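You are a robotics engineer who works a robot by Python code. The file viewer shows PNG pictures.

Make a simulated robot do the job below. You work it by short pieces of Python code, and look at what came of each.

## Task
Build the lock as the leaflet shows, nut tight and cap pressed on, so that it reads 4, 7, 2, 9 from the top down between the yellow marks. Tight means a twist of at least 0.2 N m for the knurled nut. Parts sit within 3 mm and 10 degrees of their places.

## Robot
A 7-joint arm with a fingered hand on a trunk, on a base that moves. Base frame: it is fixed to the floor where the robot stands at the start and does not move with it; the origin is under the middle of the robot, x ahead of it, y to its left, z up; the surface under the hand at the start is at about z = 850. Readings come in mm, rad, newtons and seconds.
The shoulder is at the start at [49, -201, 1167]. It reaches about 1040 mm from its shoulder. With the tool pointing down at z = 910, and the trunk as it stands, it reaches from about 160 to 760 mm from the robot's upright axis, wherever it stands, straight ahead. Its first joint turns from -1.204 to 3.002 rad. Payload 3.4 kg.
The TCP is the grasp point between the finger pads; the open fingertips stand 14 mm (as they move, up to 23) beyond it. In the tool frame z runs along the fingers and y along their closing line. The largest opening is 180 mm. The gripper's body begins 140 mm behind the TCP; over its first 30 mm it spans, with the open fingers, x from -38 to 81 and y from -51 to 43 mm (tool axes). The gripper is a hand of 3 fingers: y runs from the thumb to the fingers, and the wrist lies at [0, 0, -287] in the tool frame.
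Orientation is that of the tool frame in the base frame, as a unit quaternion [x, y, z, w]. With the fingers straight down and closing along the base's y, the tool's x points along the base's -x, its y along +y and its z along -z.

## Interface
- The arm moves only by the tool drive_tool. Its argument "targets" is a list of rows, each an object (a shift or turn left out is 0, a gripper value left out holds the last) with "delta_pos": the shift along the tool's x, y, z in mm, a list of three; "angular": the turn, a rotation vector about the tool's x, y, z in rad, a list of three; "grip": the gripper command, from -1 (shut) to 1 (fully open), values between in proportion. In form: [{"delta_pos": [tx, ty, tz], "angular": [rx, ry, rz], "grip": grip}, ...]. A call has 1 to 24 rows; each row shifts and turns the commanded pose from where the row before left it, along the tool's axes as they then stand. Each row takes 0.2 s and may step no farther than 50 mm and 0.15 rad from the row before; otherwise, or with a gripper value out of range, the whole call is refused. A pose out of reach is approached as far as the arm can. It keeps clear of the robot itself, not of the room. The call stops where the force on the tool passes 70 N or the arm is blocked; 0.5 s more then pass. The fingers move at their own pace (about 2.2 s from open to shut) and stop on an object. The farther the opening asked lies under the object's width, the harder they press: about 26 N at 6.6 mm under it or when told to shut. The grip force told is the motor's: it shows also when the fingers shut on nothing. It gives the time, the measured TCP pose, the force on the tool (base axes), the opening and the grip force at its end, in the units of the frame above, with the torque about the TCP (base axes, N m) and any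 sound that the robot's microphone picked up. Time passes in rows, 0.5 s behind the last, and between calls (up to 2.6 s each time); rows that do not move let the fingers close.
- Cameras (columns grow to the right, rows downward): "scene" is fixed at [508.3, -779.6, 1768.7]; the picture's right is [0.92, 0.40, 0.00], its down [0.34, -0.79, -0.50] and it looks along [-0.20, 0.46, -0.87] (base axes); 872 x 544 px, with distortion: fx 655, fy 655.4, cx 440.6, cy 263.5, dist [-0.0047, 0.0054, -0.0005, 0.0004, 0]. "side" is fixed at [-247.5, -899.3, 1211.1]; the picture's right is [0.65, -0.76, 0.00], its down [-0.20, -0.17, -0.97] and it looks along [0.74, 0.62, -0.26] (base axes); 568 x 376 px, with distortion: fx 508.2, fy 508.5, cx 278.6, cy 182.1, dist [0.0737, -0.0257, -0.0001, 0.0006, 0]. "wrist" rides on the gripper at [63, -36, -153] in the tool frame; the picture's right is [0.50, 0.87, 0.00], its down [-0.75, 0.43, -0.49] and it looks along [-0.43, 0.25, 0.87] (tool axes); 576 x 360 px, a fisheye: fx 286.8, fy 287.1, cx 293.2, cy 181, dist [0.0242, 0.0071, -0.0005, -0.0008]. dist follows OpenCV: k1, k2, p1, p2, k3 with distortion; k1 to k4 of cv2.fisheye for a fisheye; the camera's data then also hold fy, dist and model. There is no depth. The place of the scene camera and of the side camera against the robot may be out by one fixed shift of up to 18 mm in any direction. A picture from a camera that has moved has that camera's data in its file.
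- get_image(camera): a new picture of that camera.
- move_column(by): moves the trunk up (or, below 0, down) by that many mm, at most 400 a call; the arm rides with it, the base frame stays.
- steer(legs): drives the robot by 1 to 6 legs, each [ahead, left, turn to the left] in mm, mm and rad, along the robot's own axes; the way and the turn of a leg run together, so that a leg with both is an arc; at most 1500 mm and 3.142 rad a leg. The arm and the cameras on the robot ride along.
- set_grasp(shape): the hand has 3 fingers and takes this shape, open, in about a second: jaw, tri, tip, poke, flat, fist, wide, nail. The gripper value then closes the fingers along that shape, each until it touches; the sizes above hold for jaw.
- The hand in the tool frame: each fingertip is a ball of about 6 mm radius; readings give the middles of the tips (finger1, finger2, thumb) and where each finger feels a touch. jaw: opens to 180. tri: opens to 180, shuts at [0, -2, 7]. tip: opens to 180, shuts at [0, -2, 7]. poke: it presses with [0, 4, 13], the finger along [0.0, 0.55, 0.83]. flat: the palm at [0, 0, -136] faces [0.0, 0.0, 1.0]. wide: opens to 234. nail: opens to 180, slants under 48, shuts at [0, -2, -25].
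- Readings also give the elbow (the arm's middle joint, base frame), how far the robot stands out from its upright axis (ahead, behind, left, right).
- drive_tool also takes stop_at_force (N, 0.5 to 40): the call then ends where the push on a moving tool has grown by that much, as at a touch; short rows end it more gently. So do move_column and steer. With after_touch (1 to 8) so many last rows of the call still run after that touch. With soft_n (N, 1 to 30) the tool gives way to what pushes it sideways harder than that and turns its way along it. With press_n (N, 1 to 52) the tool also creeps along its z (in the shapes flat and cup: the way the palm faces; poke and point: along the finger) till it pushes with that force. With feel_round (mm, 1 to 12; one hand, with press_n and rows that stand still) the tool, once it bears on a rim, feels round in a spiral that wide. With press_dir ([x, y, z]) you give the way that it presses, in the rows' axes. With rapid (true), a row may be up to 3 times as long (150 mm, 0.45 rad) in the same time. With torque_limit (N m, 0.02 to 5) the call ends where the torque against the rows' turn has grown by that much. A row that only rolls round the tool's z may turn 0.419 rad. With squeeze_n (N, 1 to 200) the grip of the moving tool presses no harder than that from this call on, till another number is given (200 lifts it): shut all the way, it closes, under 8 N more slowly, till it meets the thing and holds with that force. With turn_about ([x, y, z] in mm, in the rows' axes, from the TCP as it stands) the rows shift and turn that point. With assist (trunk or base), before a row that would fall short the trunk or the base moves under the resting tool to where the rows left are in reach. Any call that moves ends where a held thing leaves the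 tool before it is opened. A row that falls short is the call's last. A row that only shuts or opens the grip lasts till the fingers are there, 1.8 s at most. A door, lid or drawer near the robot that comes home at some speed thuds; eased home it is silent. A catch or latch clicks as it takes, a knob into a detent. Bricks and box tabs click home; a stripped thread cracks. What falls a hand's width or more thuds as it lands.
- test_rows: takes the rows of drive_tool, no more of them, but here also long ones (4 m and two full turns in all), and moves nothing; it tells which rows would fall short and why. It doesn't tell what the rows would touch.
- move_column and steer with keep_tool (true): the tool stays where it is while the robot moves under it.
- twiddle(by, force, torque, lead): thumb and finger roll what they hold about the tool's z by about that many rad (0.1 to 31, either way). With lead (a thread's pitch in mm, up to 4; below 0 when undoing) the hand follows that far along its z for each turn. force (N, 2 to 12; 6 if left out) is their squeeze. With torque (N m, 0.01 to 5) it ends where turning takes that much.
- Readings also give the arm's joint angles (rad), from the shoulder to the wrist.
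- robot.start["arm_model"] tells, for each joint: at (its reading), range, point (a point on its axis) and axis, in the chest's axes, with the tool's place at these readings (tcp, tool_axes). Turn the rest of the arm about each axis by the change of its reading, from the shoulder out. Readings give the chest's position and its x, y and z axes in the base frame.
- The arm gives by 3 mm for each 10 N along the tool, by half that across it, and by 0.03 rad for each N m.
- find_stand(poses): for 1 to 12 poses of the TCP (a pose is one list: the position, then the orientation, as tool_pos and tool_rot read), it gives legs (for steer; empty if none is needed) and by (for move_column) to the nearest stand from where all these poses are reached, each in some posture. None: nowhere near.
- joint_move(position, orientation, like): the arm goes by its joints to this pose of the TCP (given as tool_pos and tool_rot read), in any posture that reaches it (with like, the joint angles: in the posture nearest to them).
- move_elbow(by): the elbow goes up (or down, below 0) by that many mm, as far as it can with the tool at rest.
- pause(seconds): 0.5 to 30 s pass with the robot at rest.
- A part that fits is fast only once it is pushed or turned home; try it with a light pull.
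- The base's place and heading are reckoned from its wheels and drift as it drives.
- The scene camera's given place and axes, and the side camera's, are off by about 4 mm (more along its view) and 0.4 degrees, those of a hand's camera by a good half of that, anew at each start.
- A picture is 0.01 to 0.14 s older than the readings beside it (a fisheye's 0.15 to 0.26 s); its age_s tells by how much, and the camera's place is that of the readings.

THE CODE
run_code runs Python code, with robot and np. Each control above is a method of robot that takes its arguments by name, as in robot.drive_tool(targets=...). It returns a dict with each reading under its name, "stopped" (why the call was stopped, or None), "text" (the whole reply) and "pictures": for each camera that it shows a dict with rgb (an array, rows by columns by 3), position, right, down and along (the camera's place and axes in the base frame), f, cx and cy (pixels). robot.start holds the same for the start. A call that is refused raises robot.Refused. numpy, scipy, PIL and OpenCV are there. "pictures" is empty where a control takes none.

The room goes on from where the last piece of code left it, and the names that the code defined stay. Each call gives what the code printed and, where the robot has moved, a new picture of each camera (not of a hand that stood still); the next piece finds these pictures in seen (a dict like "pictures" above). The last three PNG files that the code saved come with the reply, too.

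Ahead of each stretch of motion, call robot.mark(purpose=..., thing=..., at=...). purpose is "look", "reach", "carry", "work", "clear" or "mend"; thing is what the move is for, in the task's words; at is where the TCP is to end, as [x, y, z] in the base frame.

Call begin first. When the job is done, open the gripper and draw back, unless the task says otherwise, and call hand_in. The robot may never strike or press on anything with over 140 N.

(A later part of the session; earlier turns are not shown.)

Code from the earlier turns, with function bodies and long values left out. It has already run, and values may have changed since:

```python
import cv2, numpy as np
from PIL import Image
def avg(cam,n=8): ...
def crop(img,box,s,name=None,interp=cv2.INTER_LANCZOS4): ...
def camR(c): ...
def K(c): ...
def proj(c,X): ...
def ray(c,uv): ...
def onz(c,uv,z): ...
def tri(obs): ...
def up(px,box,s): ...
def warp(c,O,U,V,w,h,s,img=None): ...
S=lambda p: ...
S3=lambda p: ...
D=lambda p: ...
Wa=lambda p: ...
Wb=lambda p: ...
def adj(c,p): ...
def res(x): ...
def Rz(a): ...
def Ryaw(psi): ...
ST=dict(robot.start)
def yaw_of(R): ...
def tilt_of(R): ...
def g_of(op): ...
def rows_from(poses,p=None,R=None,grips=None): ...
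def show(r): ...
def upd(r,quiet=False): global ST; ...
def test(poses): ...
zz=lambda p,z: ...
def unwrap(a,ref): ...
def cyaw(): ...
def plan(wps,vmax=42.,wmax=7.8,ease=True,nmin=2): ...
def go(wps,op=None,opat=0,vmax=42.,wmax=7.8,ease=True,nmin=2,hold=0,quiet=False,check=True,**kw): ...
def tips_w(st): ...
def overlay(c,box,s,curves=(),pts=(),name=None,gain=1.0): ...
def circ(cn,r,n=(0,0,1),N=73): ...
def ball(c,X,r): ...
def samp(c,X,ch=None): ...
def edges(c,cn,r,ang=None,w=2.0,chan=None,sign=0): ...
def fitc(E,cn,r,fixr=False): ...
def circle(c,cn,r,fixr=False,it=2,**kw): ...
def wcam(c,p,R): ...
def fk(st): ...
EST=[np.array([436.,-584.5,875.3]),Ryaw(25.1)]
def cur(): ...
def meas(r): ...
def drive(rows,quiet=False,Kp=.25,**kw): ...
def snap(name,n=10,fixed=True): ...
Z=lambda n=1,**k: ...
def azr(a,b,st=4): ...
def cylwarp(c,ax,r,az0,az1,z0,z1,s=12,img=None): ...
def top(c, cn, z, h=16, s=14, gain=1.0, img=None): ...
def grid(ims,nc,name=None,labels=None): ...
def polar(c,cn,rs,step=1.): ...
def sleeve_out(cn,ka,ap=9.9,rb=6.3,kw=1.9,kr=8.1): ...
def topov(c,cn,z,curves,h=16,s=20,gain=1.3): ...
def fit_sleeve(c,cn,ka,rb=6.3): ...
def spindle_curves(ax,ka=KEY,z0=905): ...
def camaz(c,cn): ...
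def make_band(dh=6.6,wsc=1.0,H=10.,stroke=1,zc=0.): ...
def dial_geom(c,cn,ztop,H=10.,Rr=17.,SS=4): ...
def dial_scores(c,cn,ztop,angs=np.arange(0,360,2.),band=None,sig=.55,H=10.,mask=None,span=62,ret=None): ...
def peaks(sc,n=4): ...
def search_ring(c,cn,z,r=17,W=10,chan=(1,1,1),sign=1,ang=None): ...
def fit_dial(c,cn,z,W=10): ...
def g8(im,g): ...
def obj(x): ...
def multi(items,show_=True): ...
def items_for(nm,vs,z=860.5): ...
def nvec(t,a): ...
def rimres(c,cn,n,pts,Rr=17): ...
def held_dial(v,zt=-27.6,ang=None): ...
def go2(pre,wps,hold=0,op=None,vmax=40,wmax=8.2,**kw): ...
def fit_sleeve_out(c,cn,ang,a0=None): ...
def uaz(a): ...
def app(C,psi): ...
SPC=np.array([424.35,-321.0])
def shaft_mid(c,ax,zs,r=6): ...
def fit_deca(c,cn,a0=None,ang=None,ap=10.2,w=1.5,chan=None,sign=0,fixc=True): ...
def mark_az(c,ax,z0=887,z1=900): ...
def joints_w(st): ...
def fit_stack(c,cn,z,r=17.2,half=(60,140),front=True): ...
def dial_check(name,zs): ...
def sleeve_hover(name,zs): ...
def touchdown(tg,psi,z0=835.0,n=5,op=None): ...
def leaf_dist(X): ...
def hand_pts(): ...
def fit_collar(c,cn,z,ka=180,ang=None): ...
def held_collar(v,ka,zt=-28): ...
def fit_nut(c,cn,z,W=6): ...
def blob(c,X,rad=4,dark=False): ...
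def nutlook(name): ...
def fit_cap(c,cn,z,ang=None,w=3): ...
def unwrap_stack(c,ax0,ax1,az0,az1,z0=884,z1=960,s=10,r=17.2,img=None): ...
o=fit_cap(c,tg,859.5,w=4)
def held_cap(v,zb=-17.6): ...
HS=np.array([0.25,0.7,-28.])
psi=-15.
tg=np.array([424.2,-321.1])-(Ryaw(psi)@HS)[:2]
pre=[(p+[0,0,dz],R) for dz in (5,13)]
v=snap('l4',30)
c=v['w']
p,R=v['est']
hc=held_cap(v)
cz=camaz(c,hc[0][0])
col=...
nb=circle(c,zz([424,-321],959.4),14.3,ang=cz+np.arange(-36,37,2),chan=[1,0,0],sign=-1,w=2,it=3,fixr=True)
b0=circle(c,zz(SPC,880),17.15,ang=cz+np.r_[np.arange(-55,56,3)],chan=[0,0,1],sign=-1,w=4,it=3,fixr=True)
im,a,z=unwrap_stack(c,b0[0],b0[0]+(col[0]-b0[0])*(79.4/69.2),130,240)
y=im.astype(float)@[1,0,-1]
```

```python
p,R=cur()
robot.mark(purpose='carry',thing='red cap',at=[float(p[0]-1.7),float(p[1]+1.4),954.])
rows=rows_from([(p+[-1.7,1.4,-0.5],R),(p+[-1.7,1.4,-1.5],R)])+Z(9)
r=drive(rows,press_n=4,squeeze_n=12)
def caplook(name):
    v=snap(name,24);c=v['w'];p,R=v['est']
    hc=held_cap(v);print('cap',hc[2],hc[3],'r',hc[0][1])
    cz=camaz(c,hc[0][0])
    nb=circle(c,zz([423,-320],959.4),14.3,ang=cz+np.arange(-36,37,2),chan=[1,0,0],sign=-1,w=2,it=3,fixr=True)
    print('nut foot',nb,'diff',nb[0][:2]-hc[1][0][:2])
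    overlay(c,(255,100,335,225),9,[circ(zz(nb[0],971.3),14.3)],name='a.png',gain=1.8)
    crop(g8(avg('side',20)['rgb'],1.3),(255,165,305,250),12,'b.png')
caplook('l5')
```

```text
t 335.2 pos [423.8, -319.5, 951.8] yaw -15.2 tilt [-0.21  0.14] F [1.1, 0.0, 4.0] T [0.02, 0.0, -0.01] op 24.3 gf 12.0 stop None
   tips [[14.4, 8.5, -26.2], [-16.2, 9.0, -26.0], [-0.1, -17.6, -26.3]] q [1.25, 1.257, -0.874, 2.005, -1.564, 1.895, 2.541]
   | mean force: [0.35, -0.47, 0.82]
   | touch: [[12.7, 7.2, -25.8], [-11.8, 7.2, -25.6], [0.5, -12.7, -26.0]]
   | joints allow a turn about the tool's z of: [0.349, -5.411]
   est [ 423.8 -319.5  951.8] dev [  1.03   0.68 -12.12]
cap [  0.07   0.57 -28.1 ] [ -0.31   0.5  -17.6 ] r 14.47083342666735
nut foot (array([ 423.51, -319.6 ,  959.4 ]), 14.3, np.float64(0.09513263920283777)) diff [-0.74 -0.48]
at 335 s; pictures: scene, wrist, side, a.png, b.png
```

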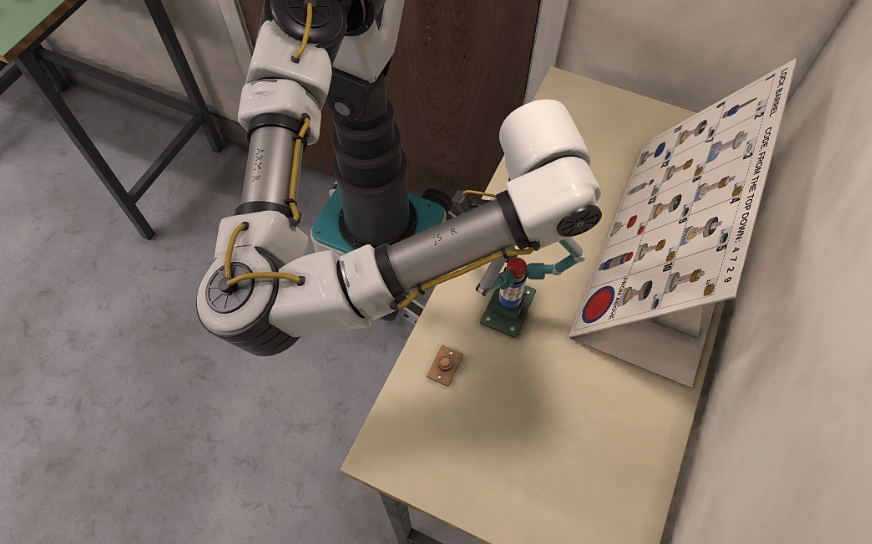

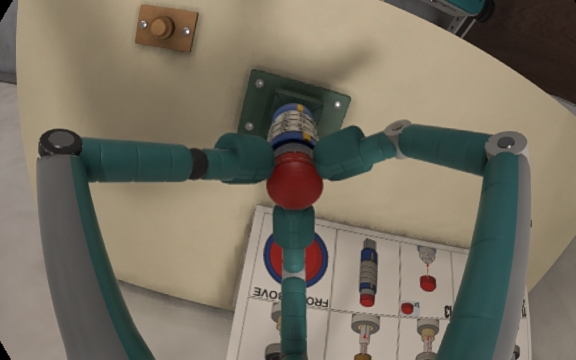

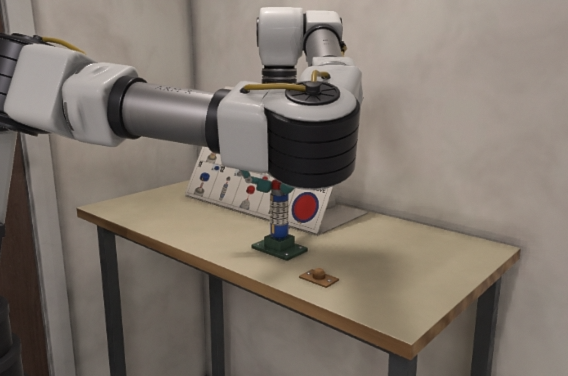

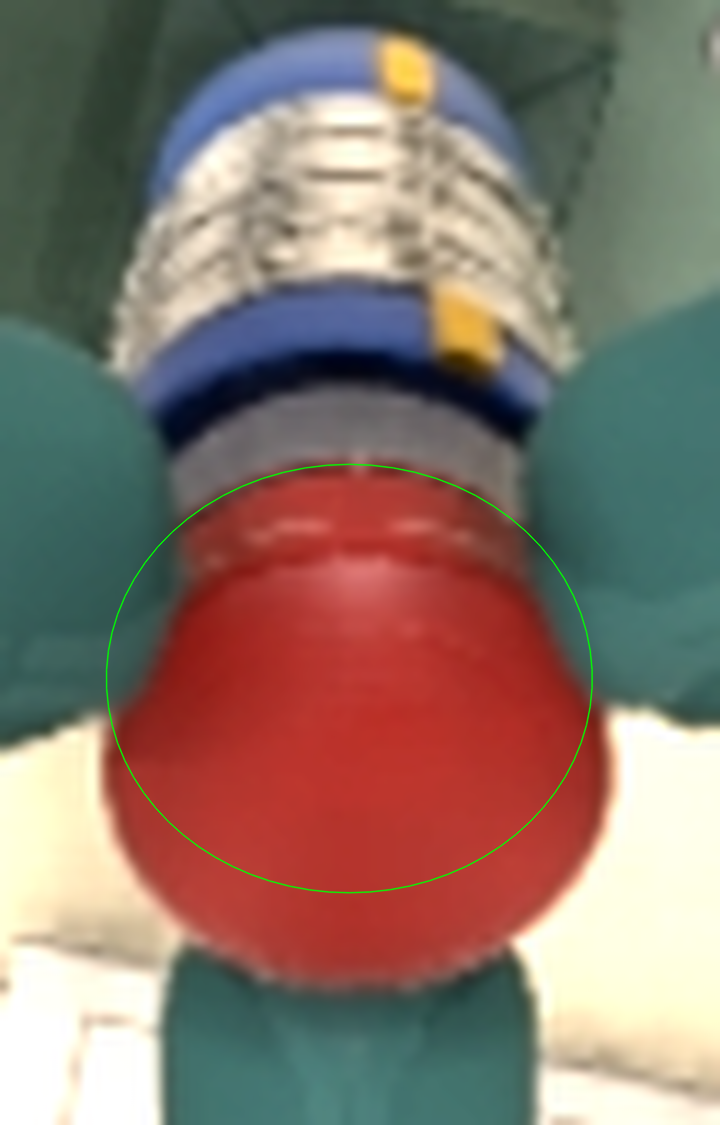

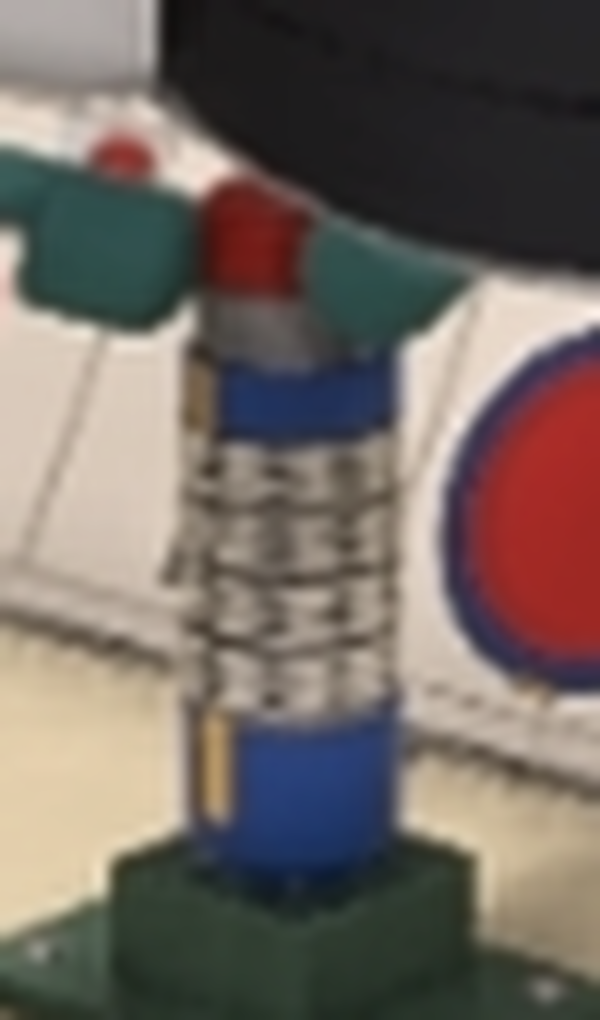

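```python
p,R=cur()
robot.mark(purpose='work',thing='red cap',at=[float(p[0]),float(p[1]),951.])
r=drive(Z(6),press_n=14,squeeze_n=22)
print(r['text'])
caplook('l6')
```

```text
t 336.6 pos [423.6, -320.8, 947.2] yaw -15.2 tilt [0.26 0.2 ] F [1.3, -1.3, 12.5] T [0.05, -0.02, -0.01] op 25.6 gf 22.1 stop None
   tips [[15.2, 7.4, -27.5], [-15.1, 7.8, -28.1], [0.1, -16.1, -27.3]] q [1.241, 1.262, -0.874, 2.005, -1.569, 1.881, 2.536]
   | mean force: [0.45, -1.04, 8.38]
   | touch: [[11.9, 7.0, -28.3], [-11.6, 7.6, -26.4], [0.3, -13.5, -26.2]]
   | joints allow a turn about the tool's z of: [0.349, -5.411]
   est [ 423.6 -320.8  947.2] dev [-0.2 -1.3 -4.6]
time: 336.6
tool_pos: [423.6, -320.8, 947.2]
tool_rot: [0.132, 0.991, 0.002, 0.002]
wrist_force: [1.3, -1.3, 12.5]
mean force: [0.45, -1.04, 8.38]
torque: [0.05, -0.02, -0.01]
opening: 25.6
grasp_force: 22.1
shape: nail
fingertips: [[15.2, 7.4, -27.5], [-15.1, 7.8, -28.1], [0.1, -16.1, -27.3]]
touch: [[11.9, 7.0, -28.3], [-11.6, 7.6, -26.4], [0.3, -13.5, -26.2]]
joint angles: [1.241, 1.262, -0.874, 2.005, -1.569, 1.881, 2.536]
elbow: [184.5, -560.1, 1128.8]
joints allow a turn about the tool's z of: [0.349, -5.411]
trunk travel left (down, up): [-277.0, 265.0]
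robot x, y, heading: [-0.5, 0.9, 0.001]
stands out: [521.0, 255.0, 238.0, 646.0]
chest position: [30.3, -5.6, 1168.8]
chest axes: [[0.9953, 0.0005, -0.0967], [0.0, 1.0, 0.0048], [0.0967, -0.0048, 0.9953]]
cap [ -2.04   1.94 -28.1 ] [ -1.86   1.66 -17.6 ] r 14.9386538133594
nut foot (array([ 422.97, -320.99,  959.4 ]), 14.3, np.float64(0.09916728725039903)) diff [-2.86 -1.28]
at 337 s; pictures: scene, wrist, side, a.png, b.png
```

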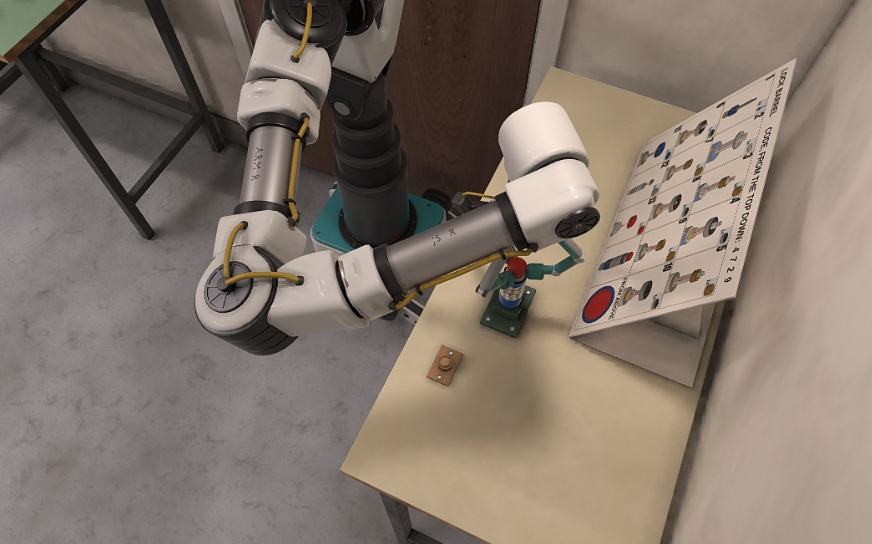

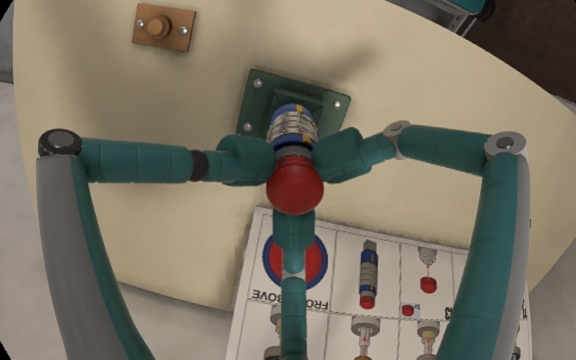

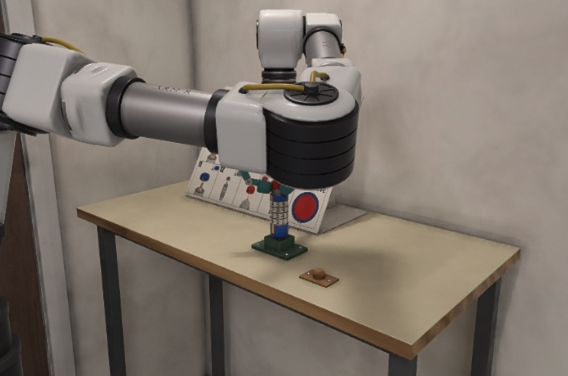

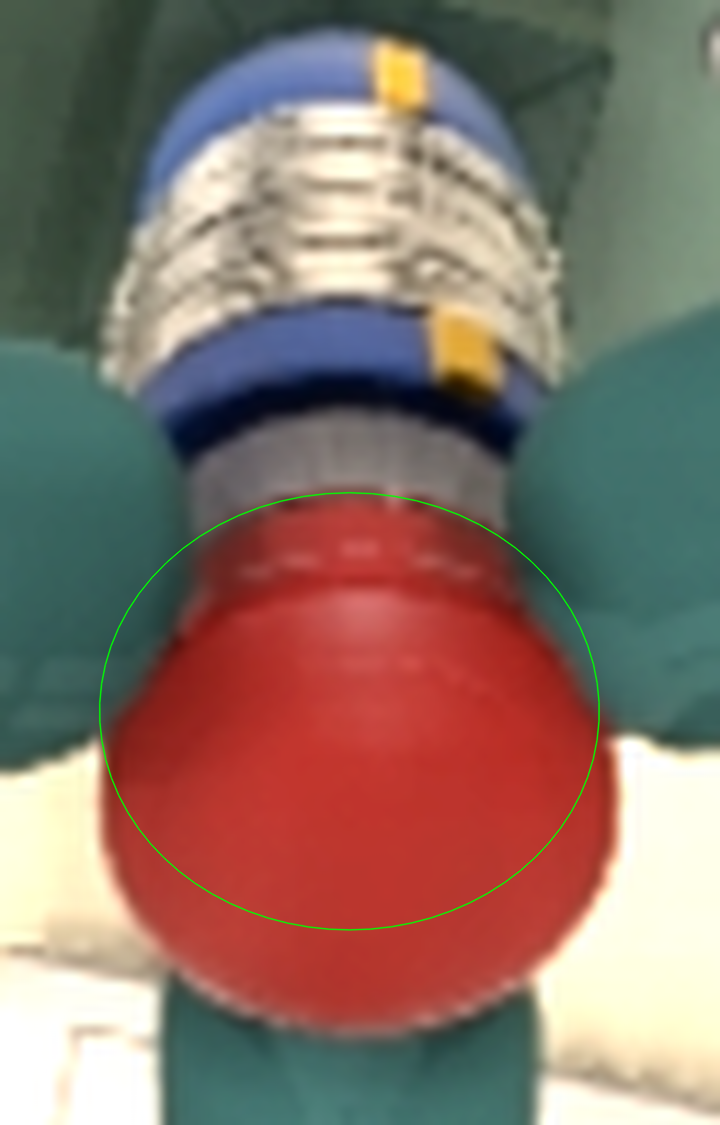

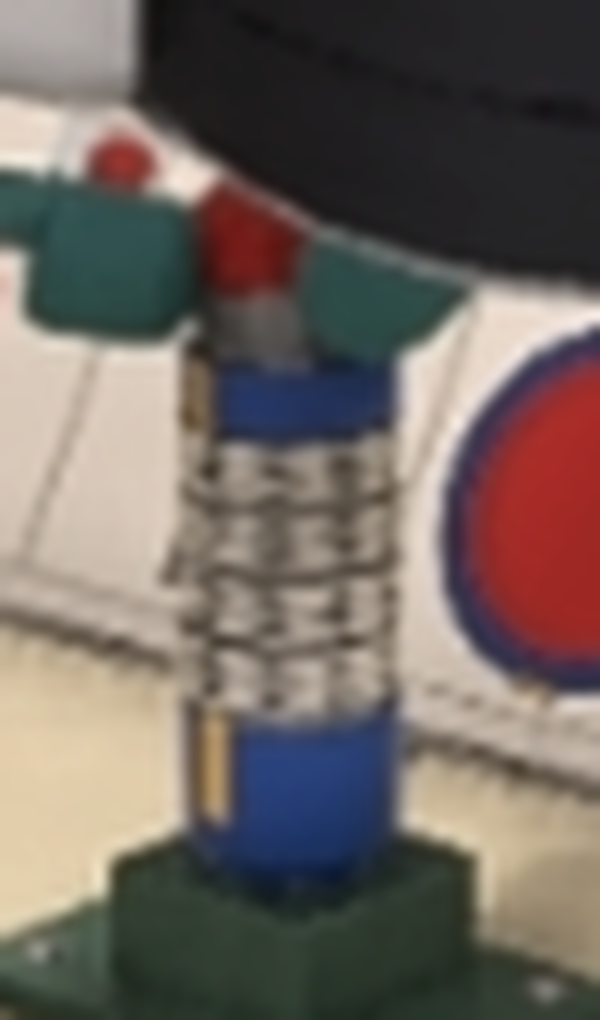

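```python
p,R=cur()
robot.mark(purpose='work',thing='red cap (light pull)',at=[float(p[0]),float(p[1]),953.])
up_=lambda d:dict(delta_pos=[0,0,-d],angular=[0,0,0])
r=drive([up_(2),up_(2),up_(1.8)]+Z(3),squeeze_n=10)
EST[0],EST[1]=meas(r)
caplook('l7')
```

```text
t 337.9 pos [424.0, -321.7, 951.3] yaw -15.2 tilt [-0.08  0.24] F [0.0, 0.0, 5.2] T [0.05, -0.02, -0.02] op 24.9 gf 10.4 stop None
   tips [[15.2, 8.9, -26.4], [-14.7, 8.9, -26.3], [-0.2, -17.1, -27.1]] q [1.243, 1.262, -0.873, 2.005, -1.566, 1.888, 2.536]
   | mean force: [0.48, -0.18, 5.87]
   | touch: [[13.1, 8.0, -25.3], [-12.1, 6.8, -25.8], [-0.8, -12.7, -27.1]]
   | joints allow a turn about the tool's z of: [0.349, -5.411]
   est [ 423.7  -321.03  952.57] dev [ 0.4  -0.89 -1.7 ]
cap [ -1.11   1.6  -28.1 ] [ -1.28   1.34 -17.6 ] r 14.670577205575272
nut foot (array([ 424.57, -321.19,  959.4 ]), 14.3, np.float64(0.0609656234378555)) diff [-1.04 -0.37]
at 338 s; pictures: scene, wrist, side, a.png, b.png
```

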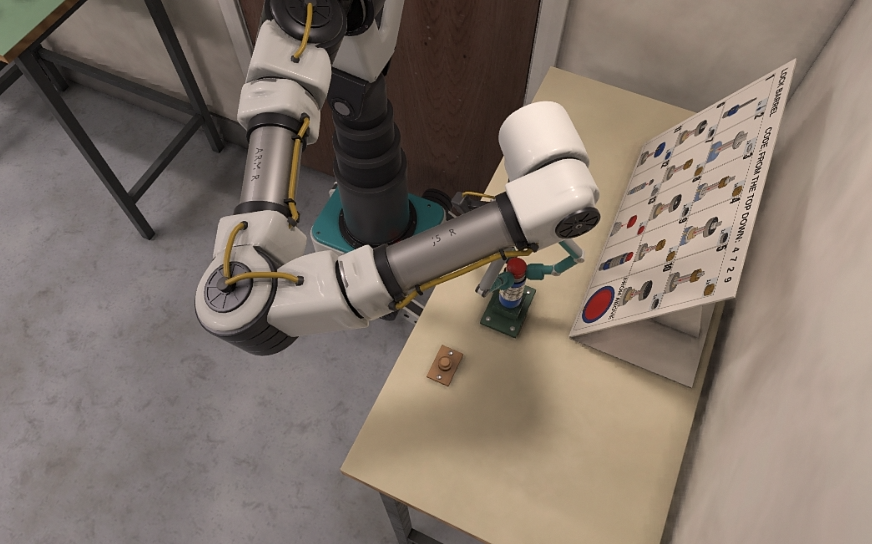

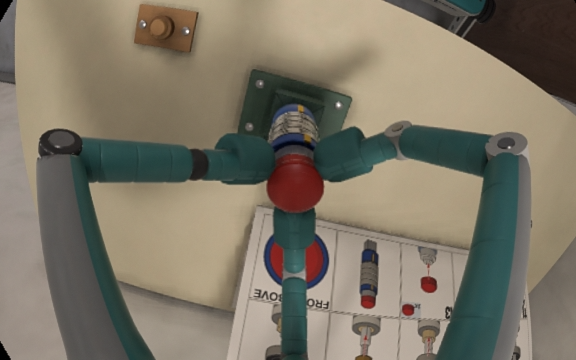

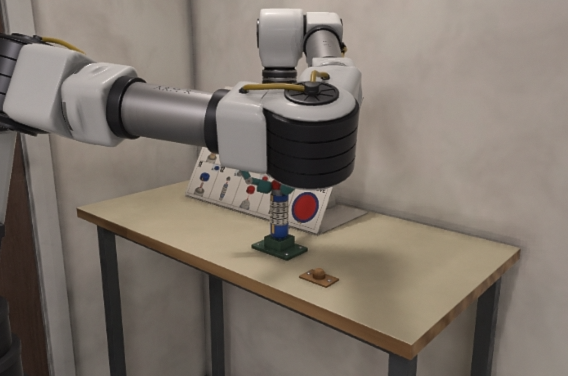

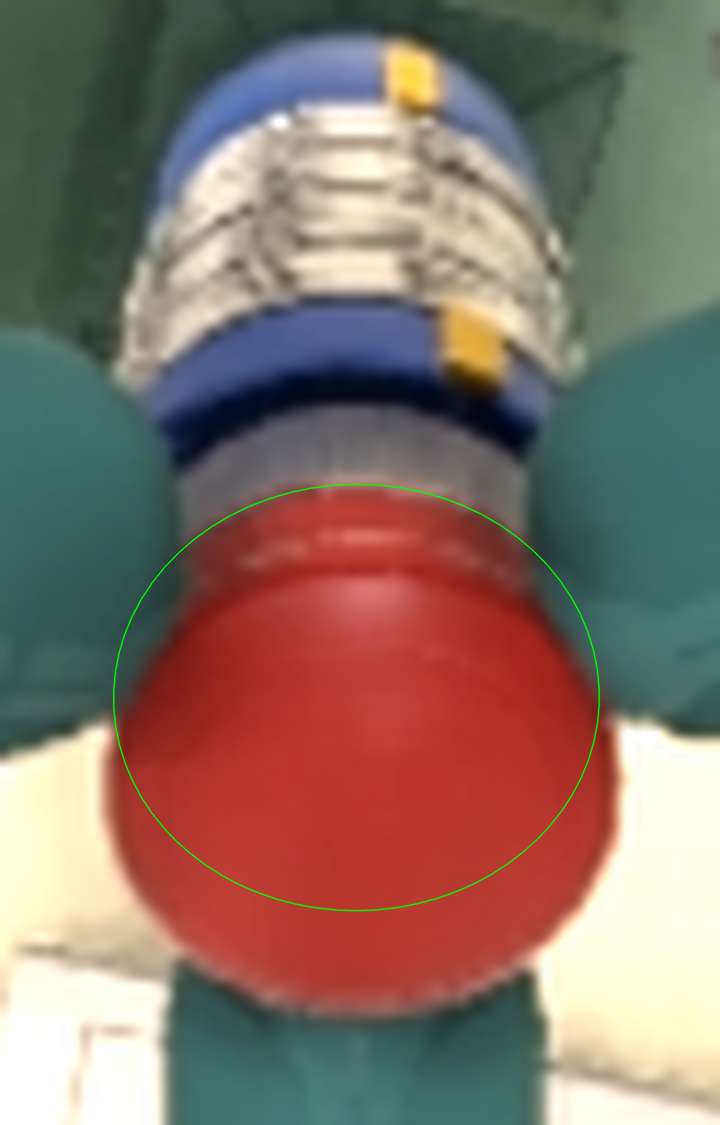

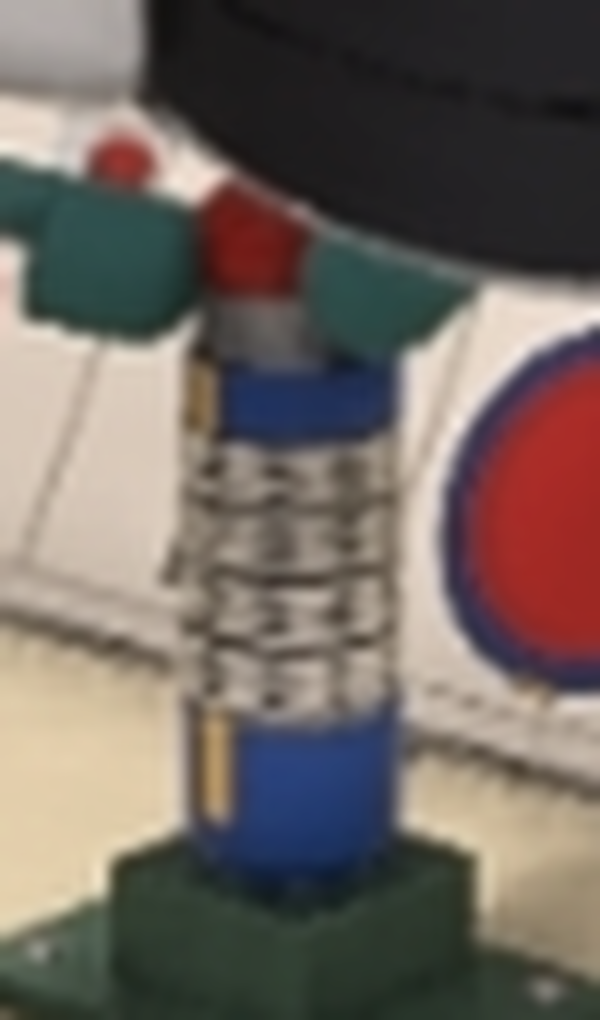

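```python
r=drive([up_(2)]*4+Z(3),squeeze_n=10)
EST[0],EST[1]=meas(r)
caplook('l8')
```

```text
t 339.4 pos [424.1, -319.9, 956.9] yaw -15.4 tilt [0.03 0.23] F [0.5, -0.1, 0.3] T [0.02, -0.01, -0.01] op 24.5 gf 10.5 stop None
   tips [[15.2, 8.9, -26.4], [-15.5, 9.3, -25.6], [1.1, -15.4, -27.8]] q [1.258, 1.251, -0.867, 2.004, -1.557, 1.908, 2.546]
   | mean force: [-0.11, -0.12, -0.15]
   | touch: [[11.5, 8.8, -26.7], [-13.2, 6.4, -25.8], [-0.2, -13.1, -27.5]]
   | joints allow a turn about the tool's z of: [0.349, -5.411]
   est [ 424.03 -321.28  958.7 ] dev [ 0.09  1.83 -2.4 ]
cap [ -0.95   1.61 -28.1 ] [ -0.87   1.66 -17.6 ] r 14.536024756297786
nut foot (array([ 424.48, -320.99,  959.4 ]), 14.3, np.float64(0.10227523984995202)) diff [-0.9  -2.38]
at 339 s; pictures: scene, wrist, side, a.png, b.png
```

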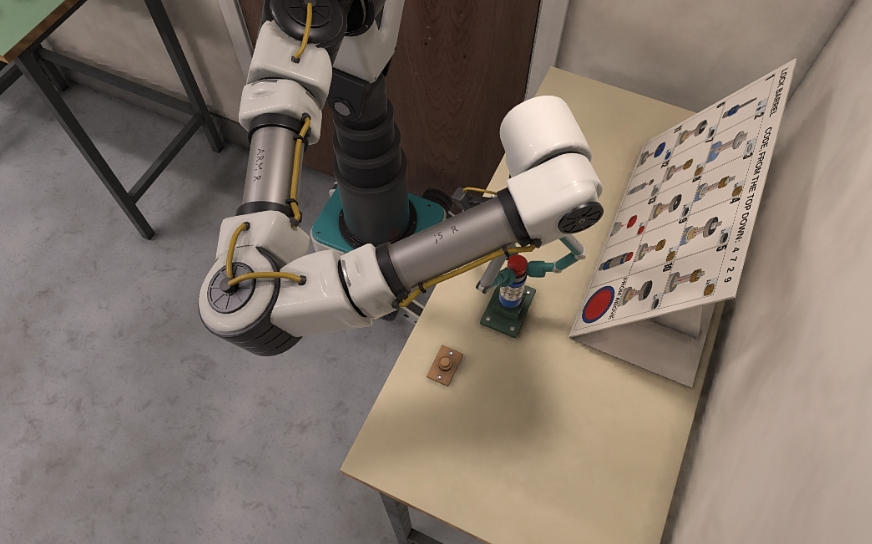

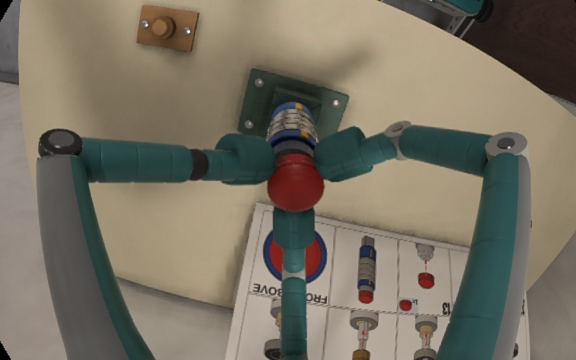

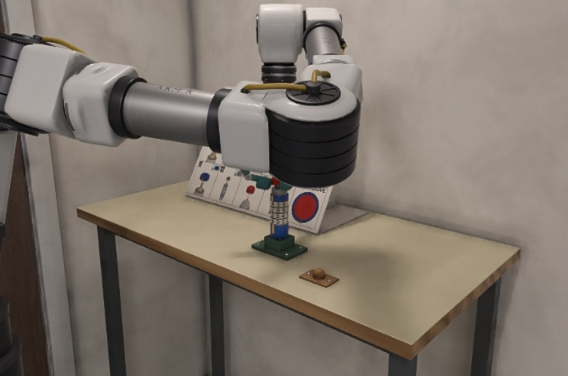

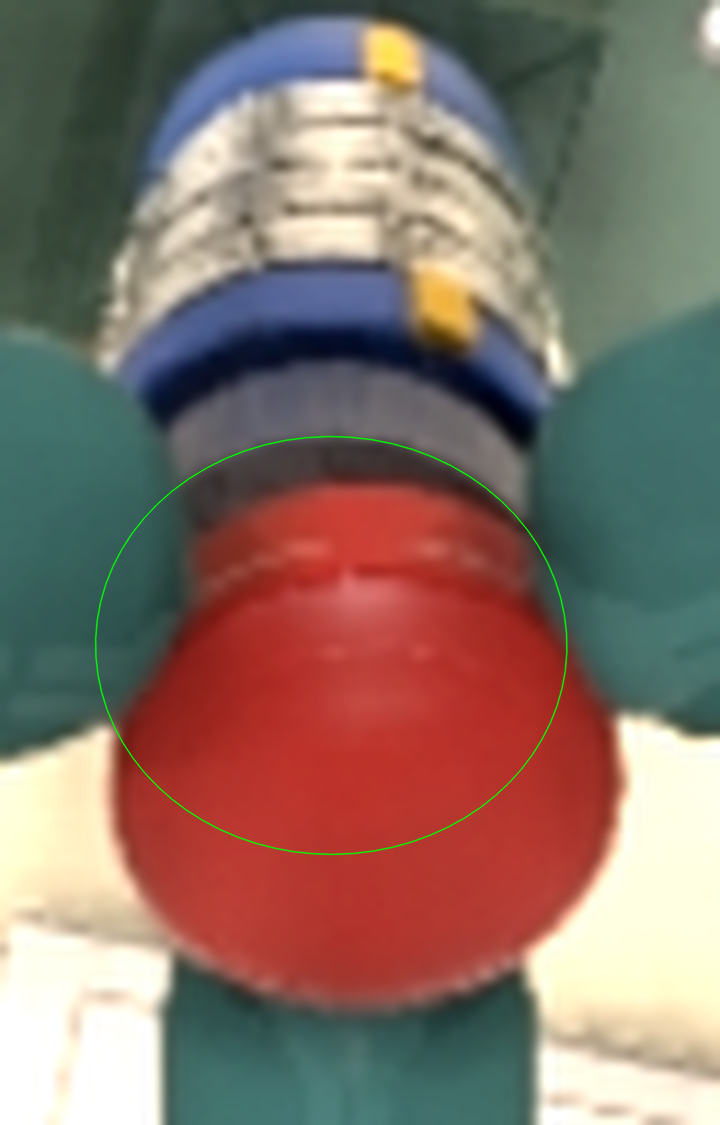

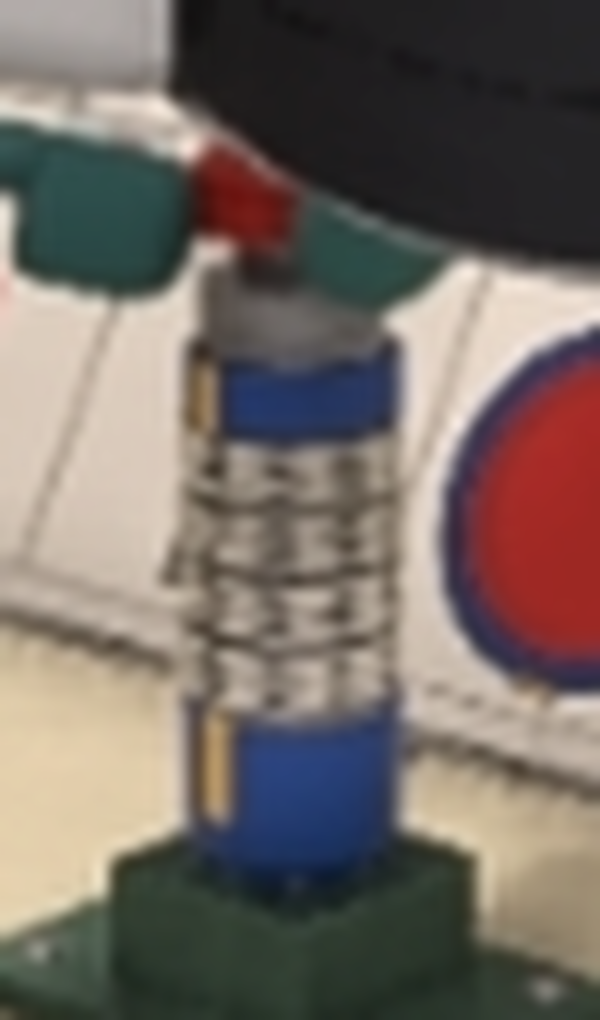

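```python
p,R=cur()
robot.mark(purpose='mend',thing='red cap',at=[float(p[0]),float(p[1]-2),951.])
r=drive(rows_from([(p+[0,-1.2,3.0],R),(p+[0.1,-1.9,3.5],R)])+Z(1),quiet=True)
print(ST['tool_pos'])
r=drive(Z(10),press_n=4)
caplook('l9')
```

```text
[423.9, -322.3, 959.7]
t 342.6 pos [424.3, -323.0, 951.1] yaw -15.3 tilt [-0.1   0.13] F [0.1, 0.8, 0.7] T [0.0, 0.02, -0.03] op 24.2 gf 9.6 stop None
   tips [[15.2, 8.9, -26.4], [-15.1, 9.1, -25.1], [-0.1, -17.0, -26.0]] q [1.244, 1.262, -0.869, 2.004, -1.562, 1.895, 2.536]
   | mean force: [0.14, -0.05, 0.83]
   | touch: [[11.9, 6.8, -27.2], [-12.0, 7.3, -26.7], [0.4, -12.9, -27.3]]
   | joints allow a turn about the tool's z of: [0.349, -5.411]
   est [ 424.3 -323.   951.1] dev [ 0.18 -1.08 -9.12]
cap [ -0.63   1.23 -28.1 ] [ -0.77   1.3  -17.6 ] r 14.735685227299657
nut foot (array([ 423.97, -322.19,  959.4 ]), 14.3, np.float64(0.05320734768915436)) diff [-1.43 -0.18]
at 343 s; pictures: scene, wrist, side, a.png, b.png
```

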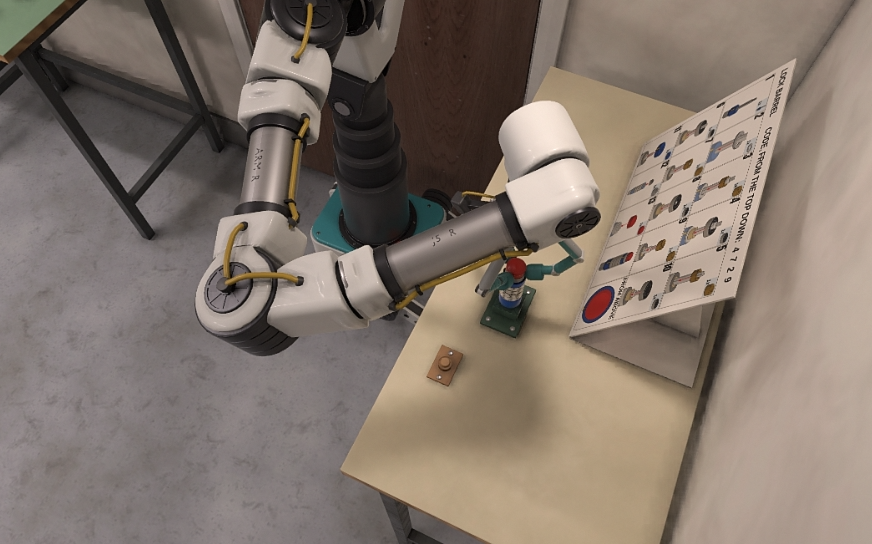

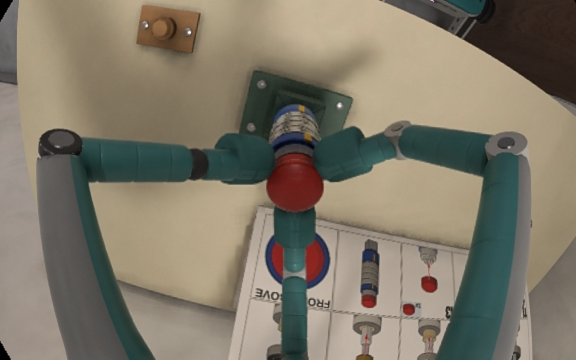

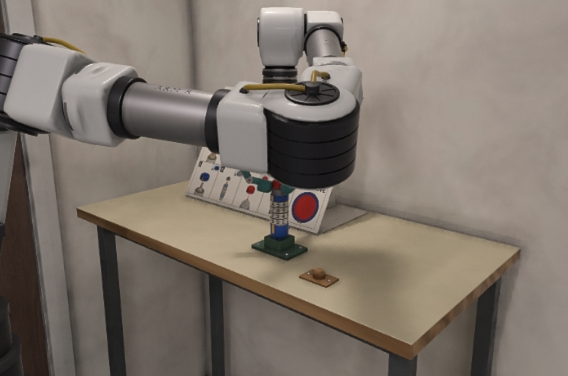

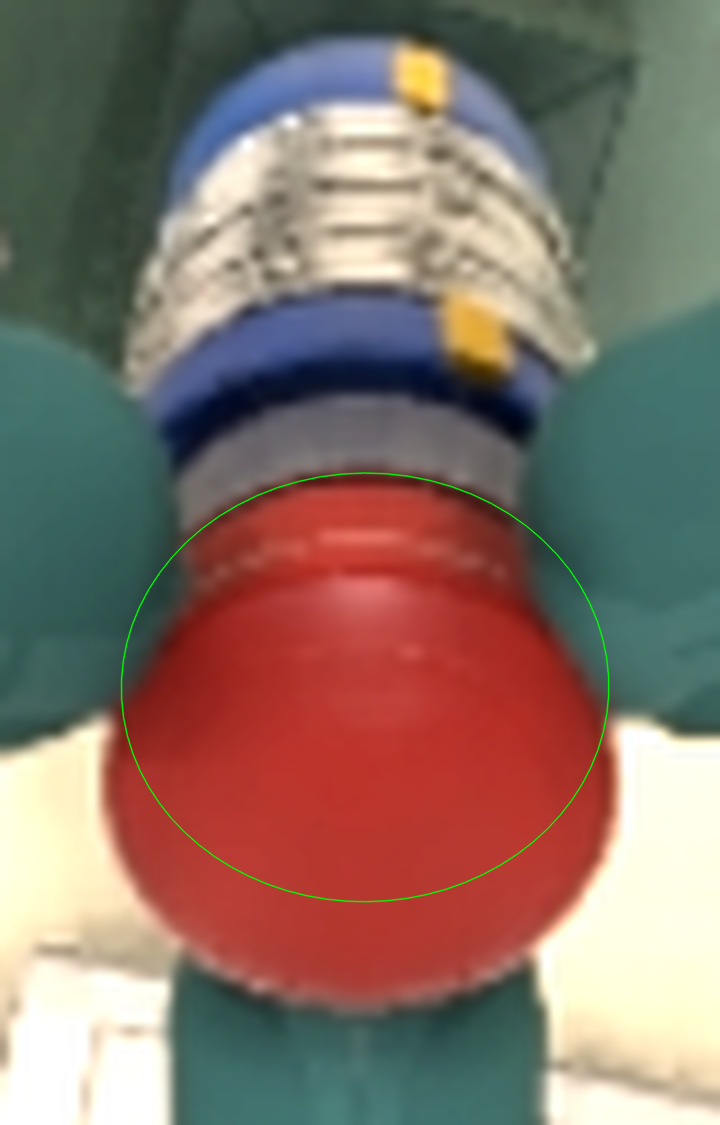

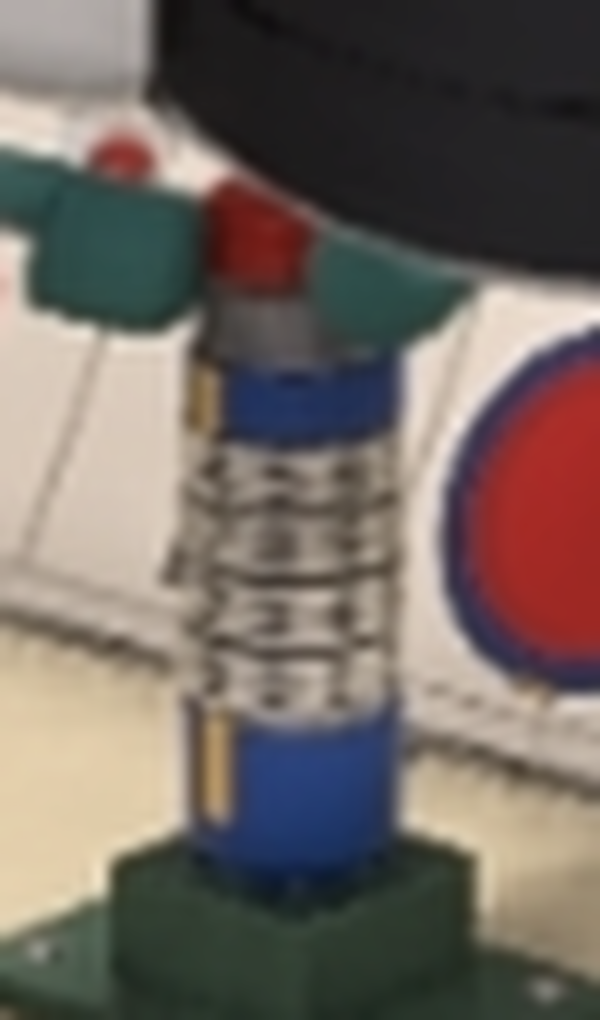

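```python
p,R=cur()
robot.mark(purpose='work',thing='red cap (press home)',at=[424.3,-322.2,965.])
rows=Z(1,grip=g_of(34))+rows_from([(np.array([424.3,-322.6,958.]),R),(np.array([424.3,-322.2,969.5]),R)])+Z(1)+Z(1,grip=-1)
r=drive(rows,squeeze_n=15)
v=snap('m1',20);c=v['w'];p,R=v['est']
crop(g8(c['rgb'],1.8),(245,110,345,235),8,'a.png')
crop(g8(avg('side',20)['rgb'],1.3),(255,165,305,250),12,'b.png');
```

```text
t 346.1 pos [425.1, -320.7, 968.7] yaw -15.3 tilt [-0.1   0.13] F [-0.6, -0.6, -0.1] T [-0.02, -0.04, 0.03] op 0.2 gf 15.0 stop None
   tips [[4.9, 3.6, -24.6], [-3.5, 2.7, -24.9], [-0.6, -3.9, -24.6]] q [1.278, 1.244, -0.853, 1.993, -1.545, 1.937, 2.546]
   | mean force: [-0.07, -0.05, 0.17]
   | joints allow a turn about the tool's z of: [0.349, -5.411]
   est [ 424.5  -321.82  969.3 ] dev [ 0.8  1.5 -0.8]
at 346 s; pictures: scene, wrist, side, a.png, b.png
```

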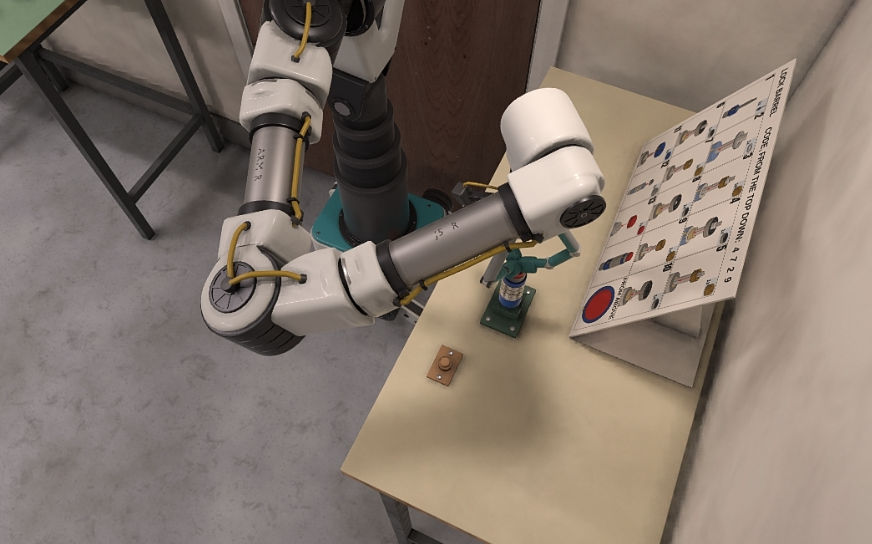

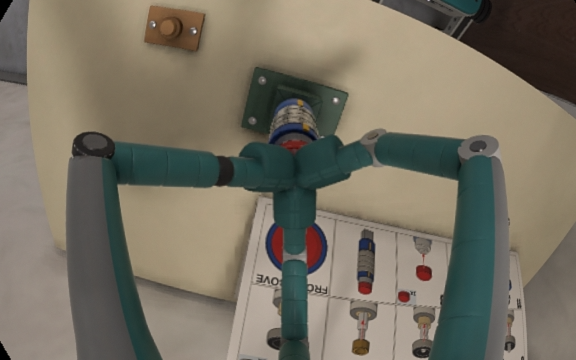

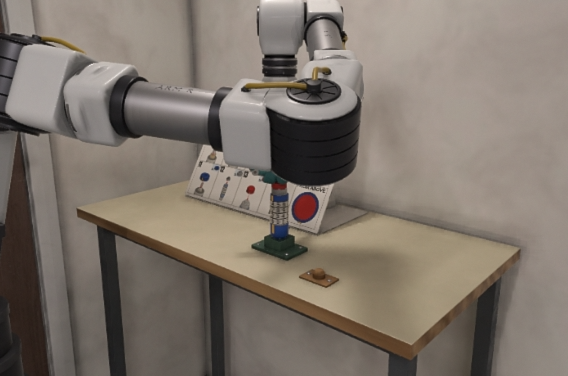

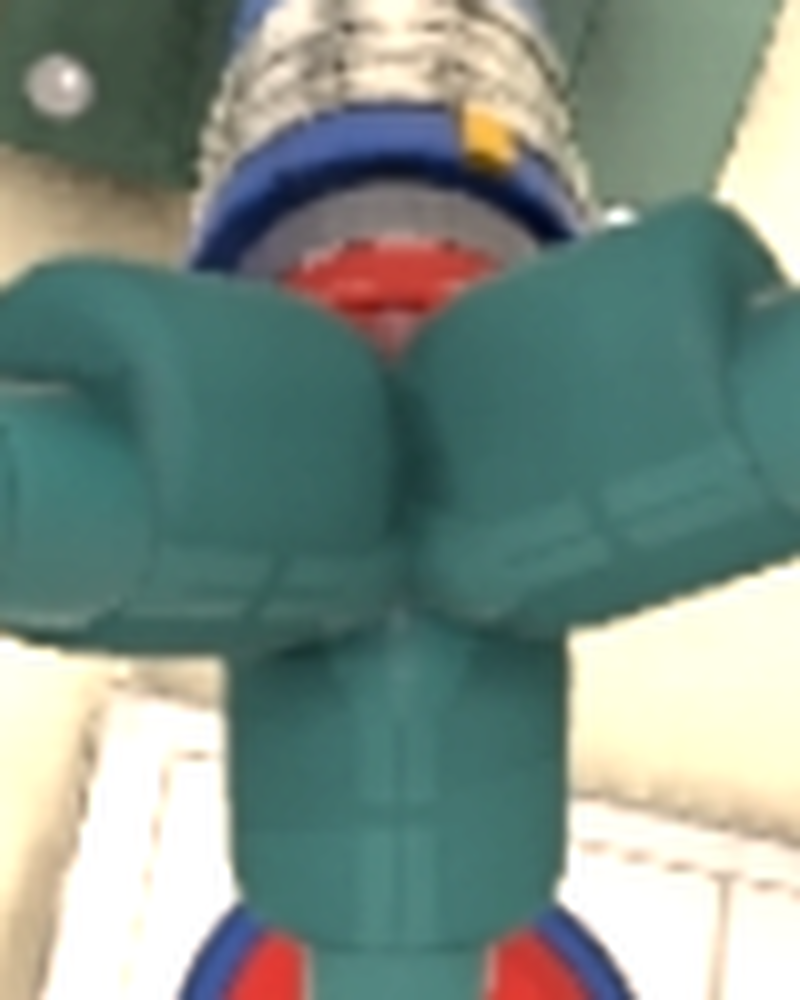

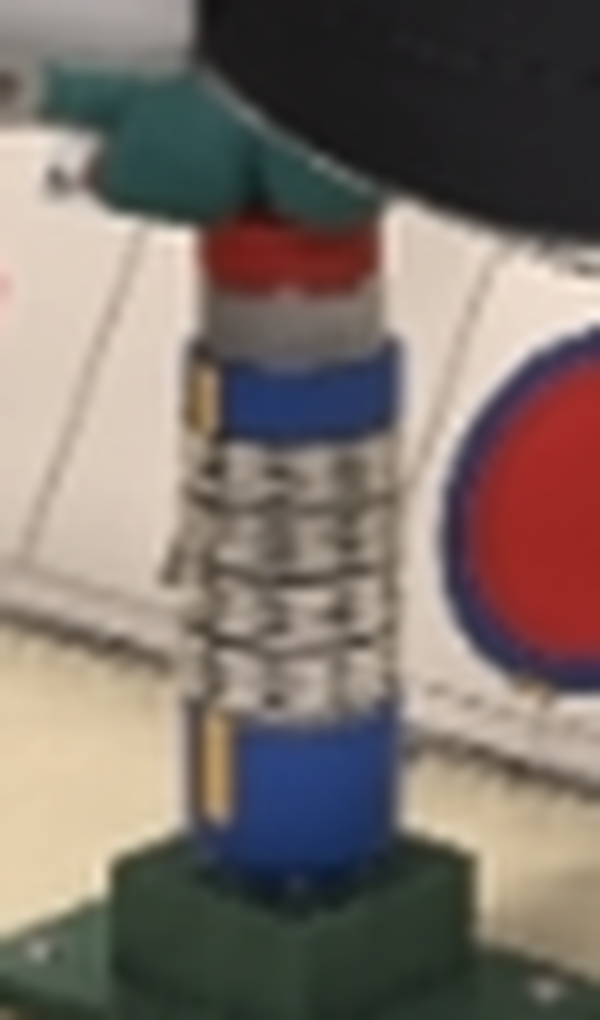

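```python
p,R=cur()
robot.mark(purpose='work',thing='red cap (press home)',at=[424.3,-322.2,962.])
r=drive(rows_from([(p+[-0.3,-0.7,-1],R)])+Z(3),press_n=6,quiet=True)
print(ST['tool_pos'],ST['wrist_force'],ST.get('touch'),[k for k in ST if 'sound' in k])
r=drive(Z(9),press_n=32)
print([(k,ST[k]) for k in ST if 'sound' in k])
v=snap('m2',20);c=v['w'];p,R=v['est']
crop(g8(c['rgb'],1.8),(245,110,345,235),8,'a.png')
crop(g8(avg('side',20)['rgb'],1.3),(255,165,305,250),12,'b.png');
```

```text
[423.8, -321.6, 967.4] [-0.4, 0.1, 7.1] None []
t 349.1 pos [424.3, -322.0, 963.1] yaw -15.3 tilt [0.4  0.41] F [0.7, -0.8, 31.6] T [0.02, 0.01, 0.0] op 1.8 gf 14.5 stop None
   tips [[5.2, 4.5, -27.3], [-3.5, 4.6, -27.8], [0.0, -2.0, -28.4]] q [1.257, 1.258, -0.853, 1.993, -1.555, 1.909, 2.531]
   | mean force: [0.58, -1.59, 25.55]
   | touch: [-, -, [0.1, 0.0, -23.4]]
   | joints allow a turn about the tool's z of: [0.349, -5.411]
   | heard: snap
   est [ 424.3 -322.   963.1] dev [ 0.5 -0.4 -4.3]
[]
at 349 s; pictures: scene, wrist, side, a.png, b.png
```

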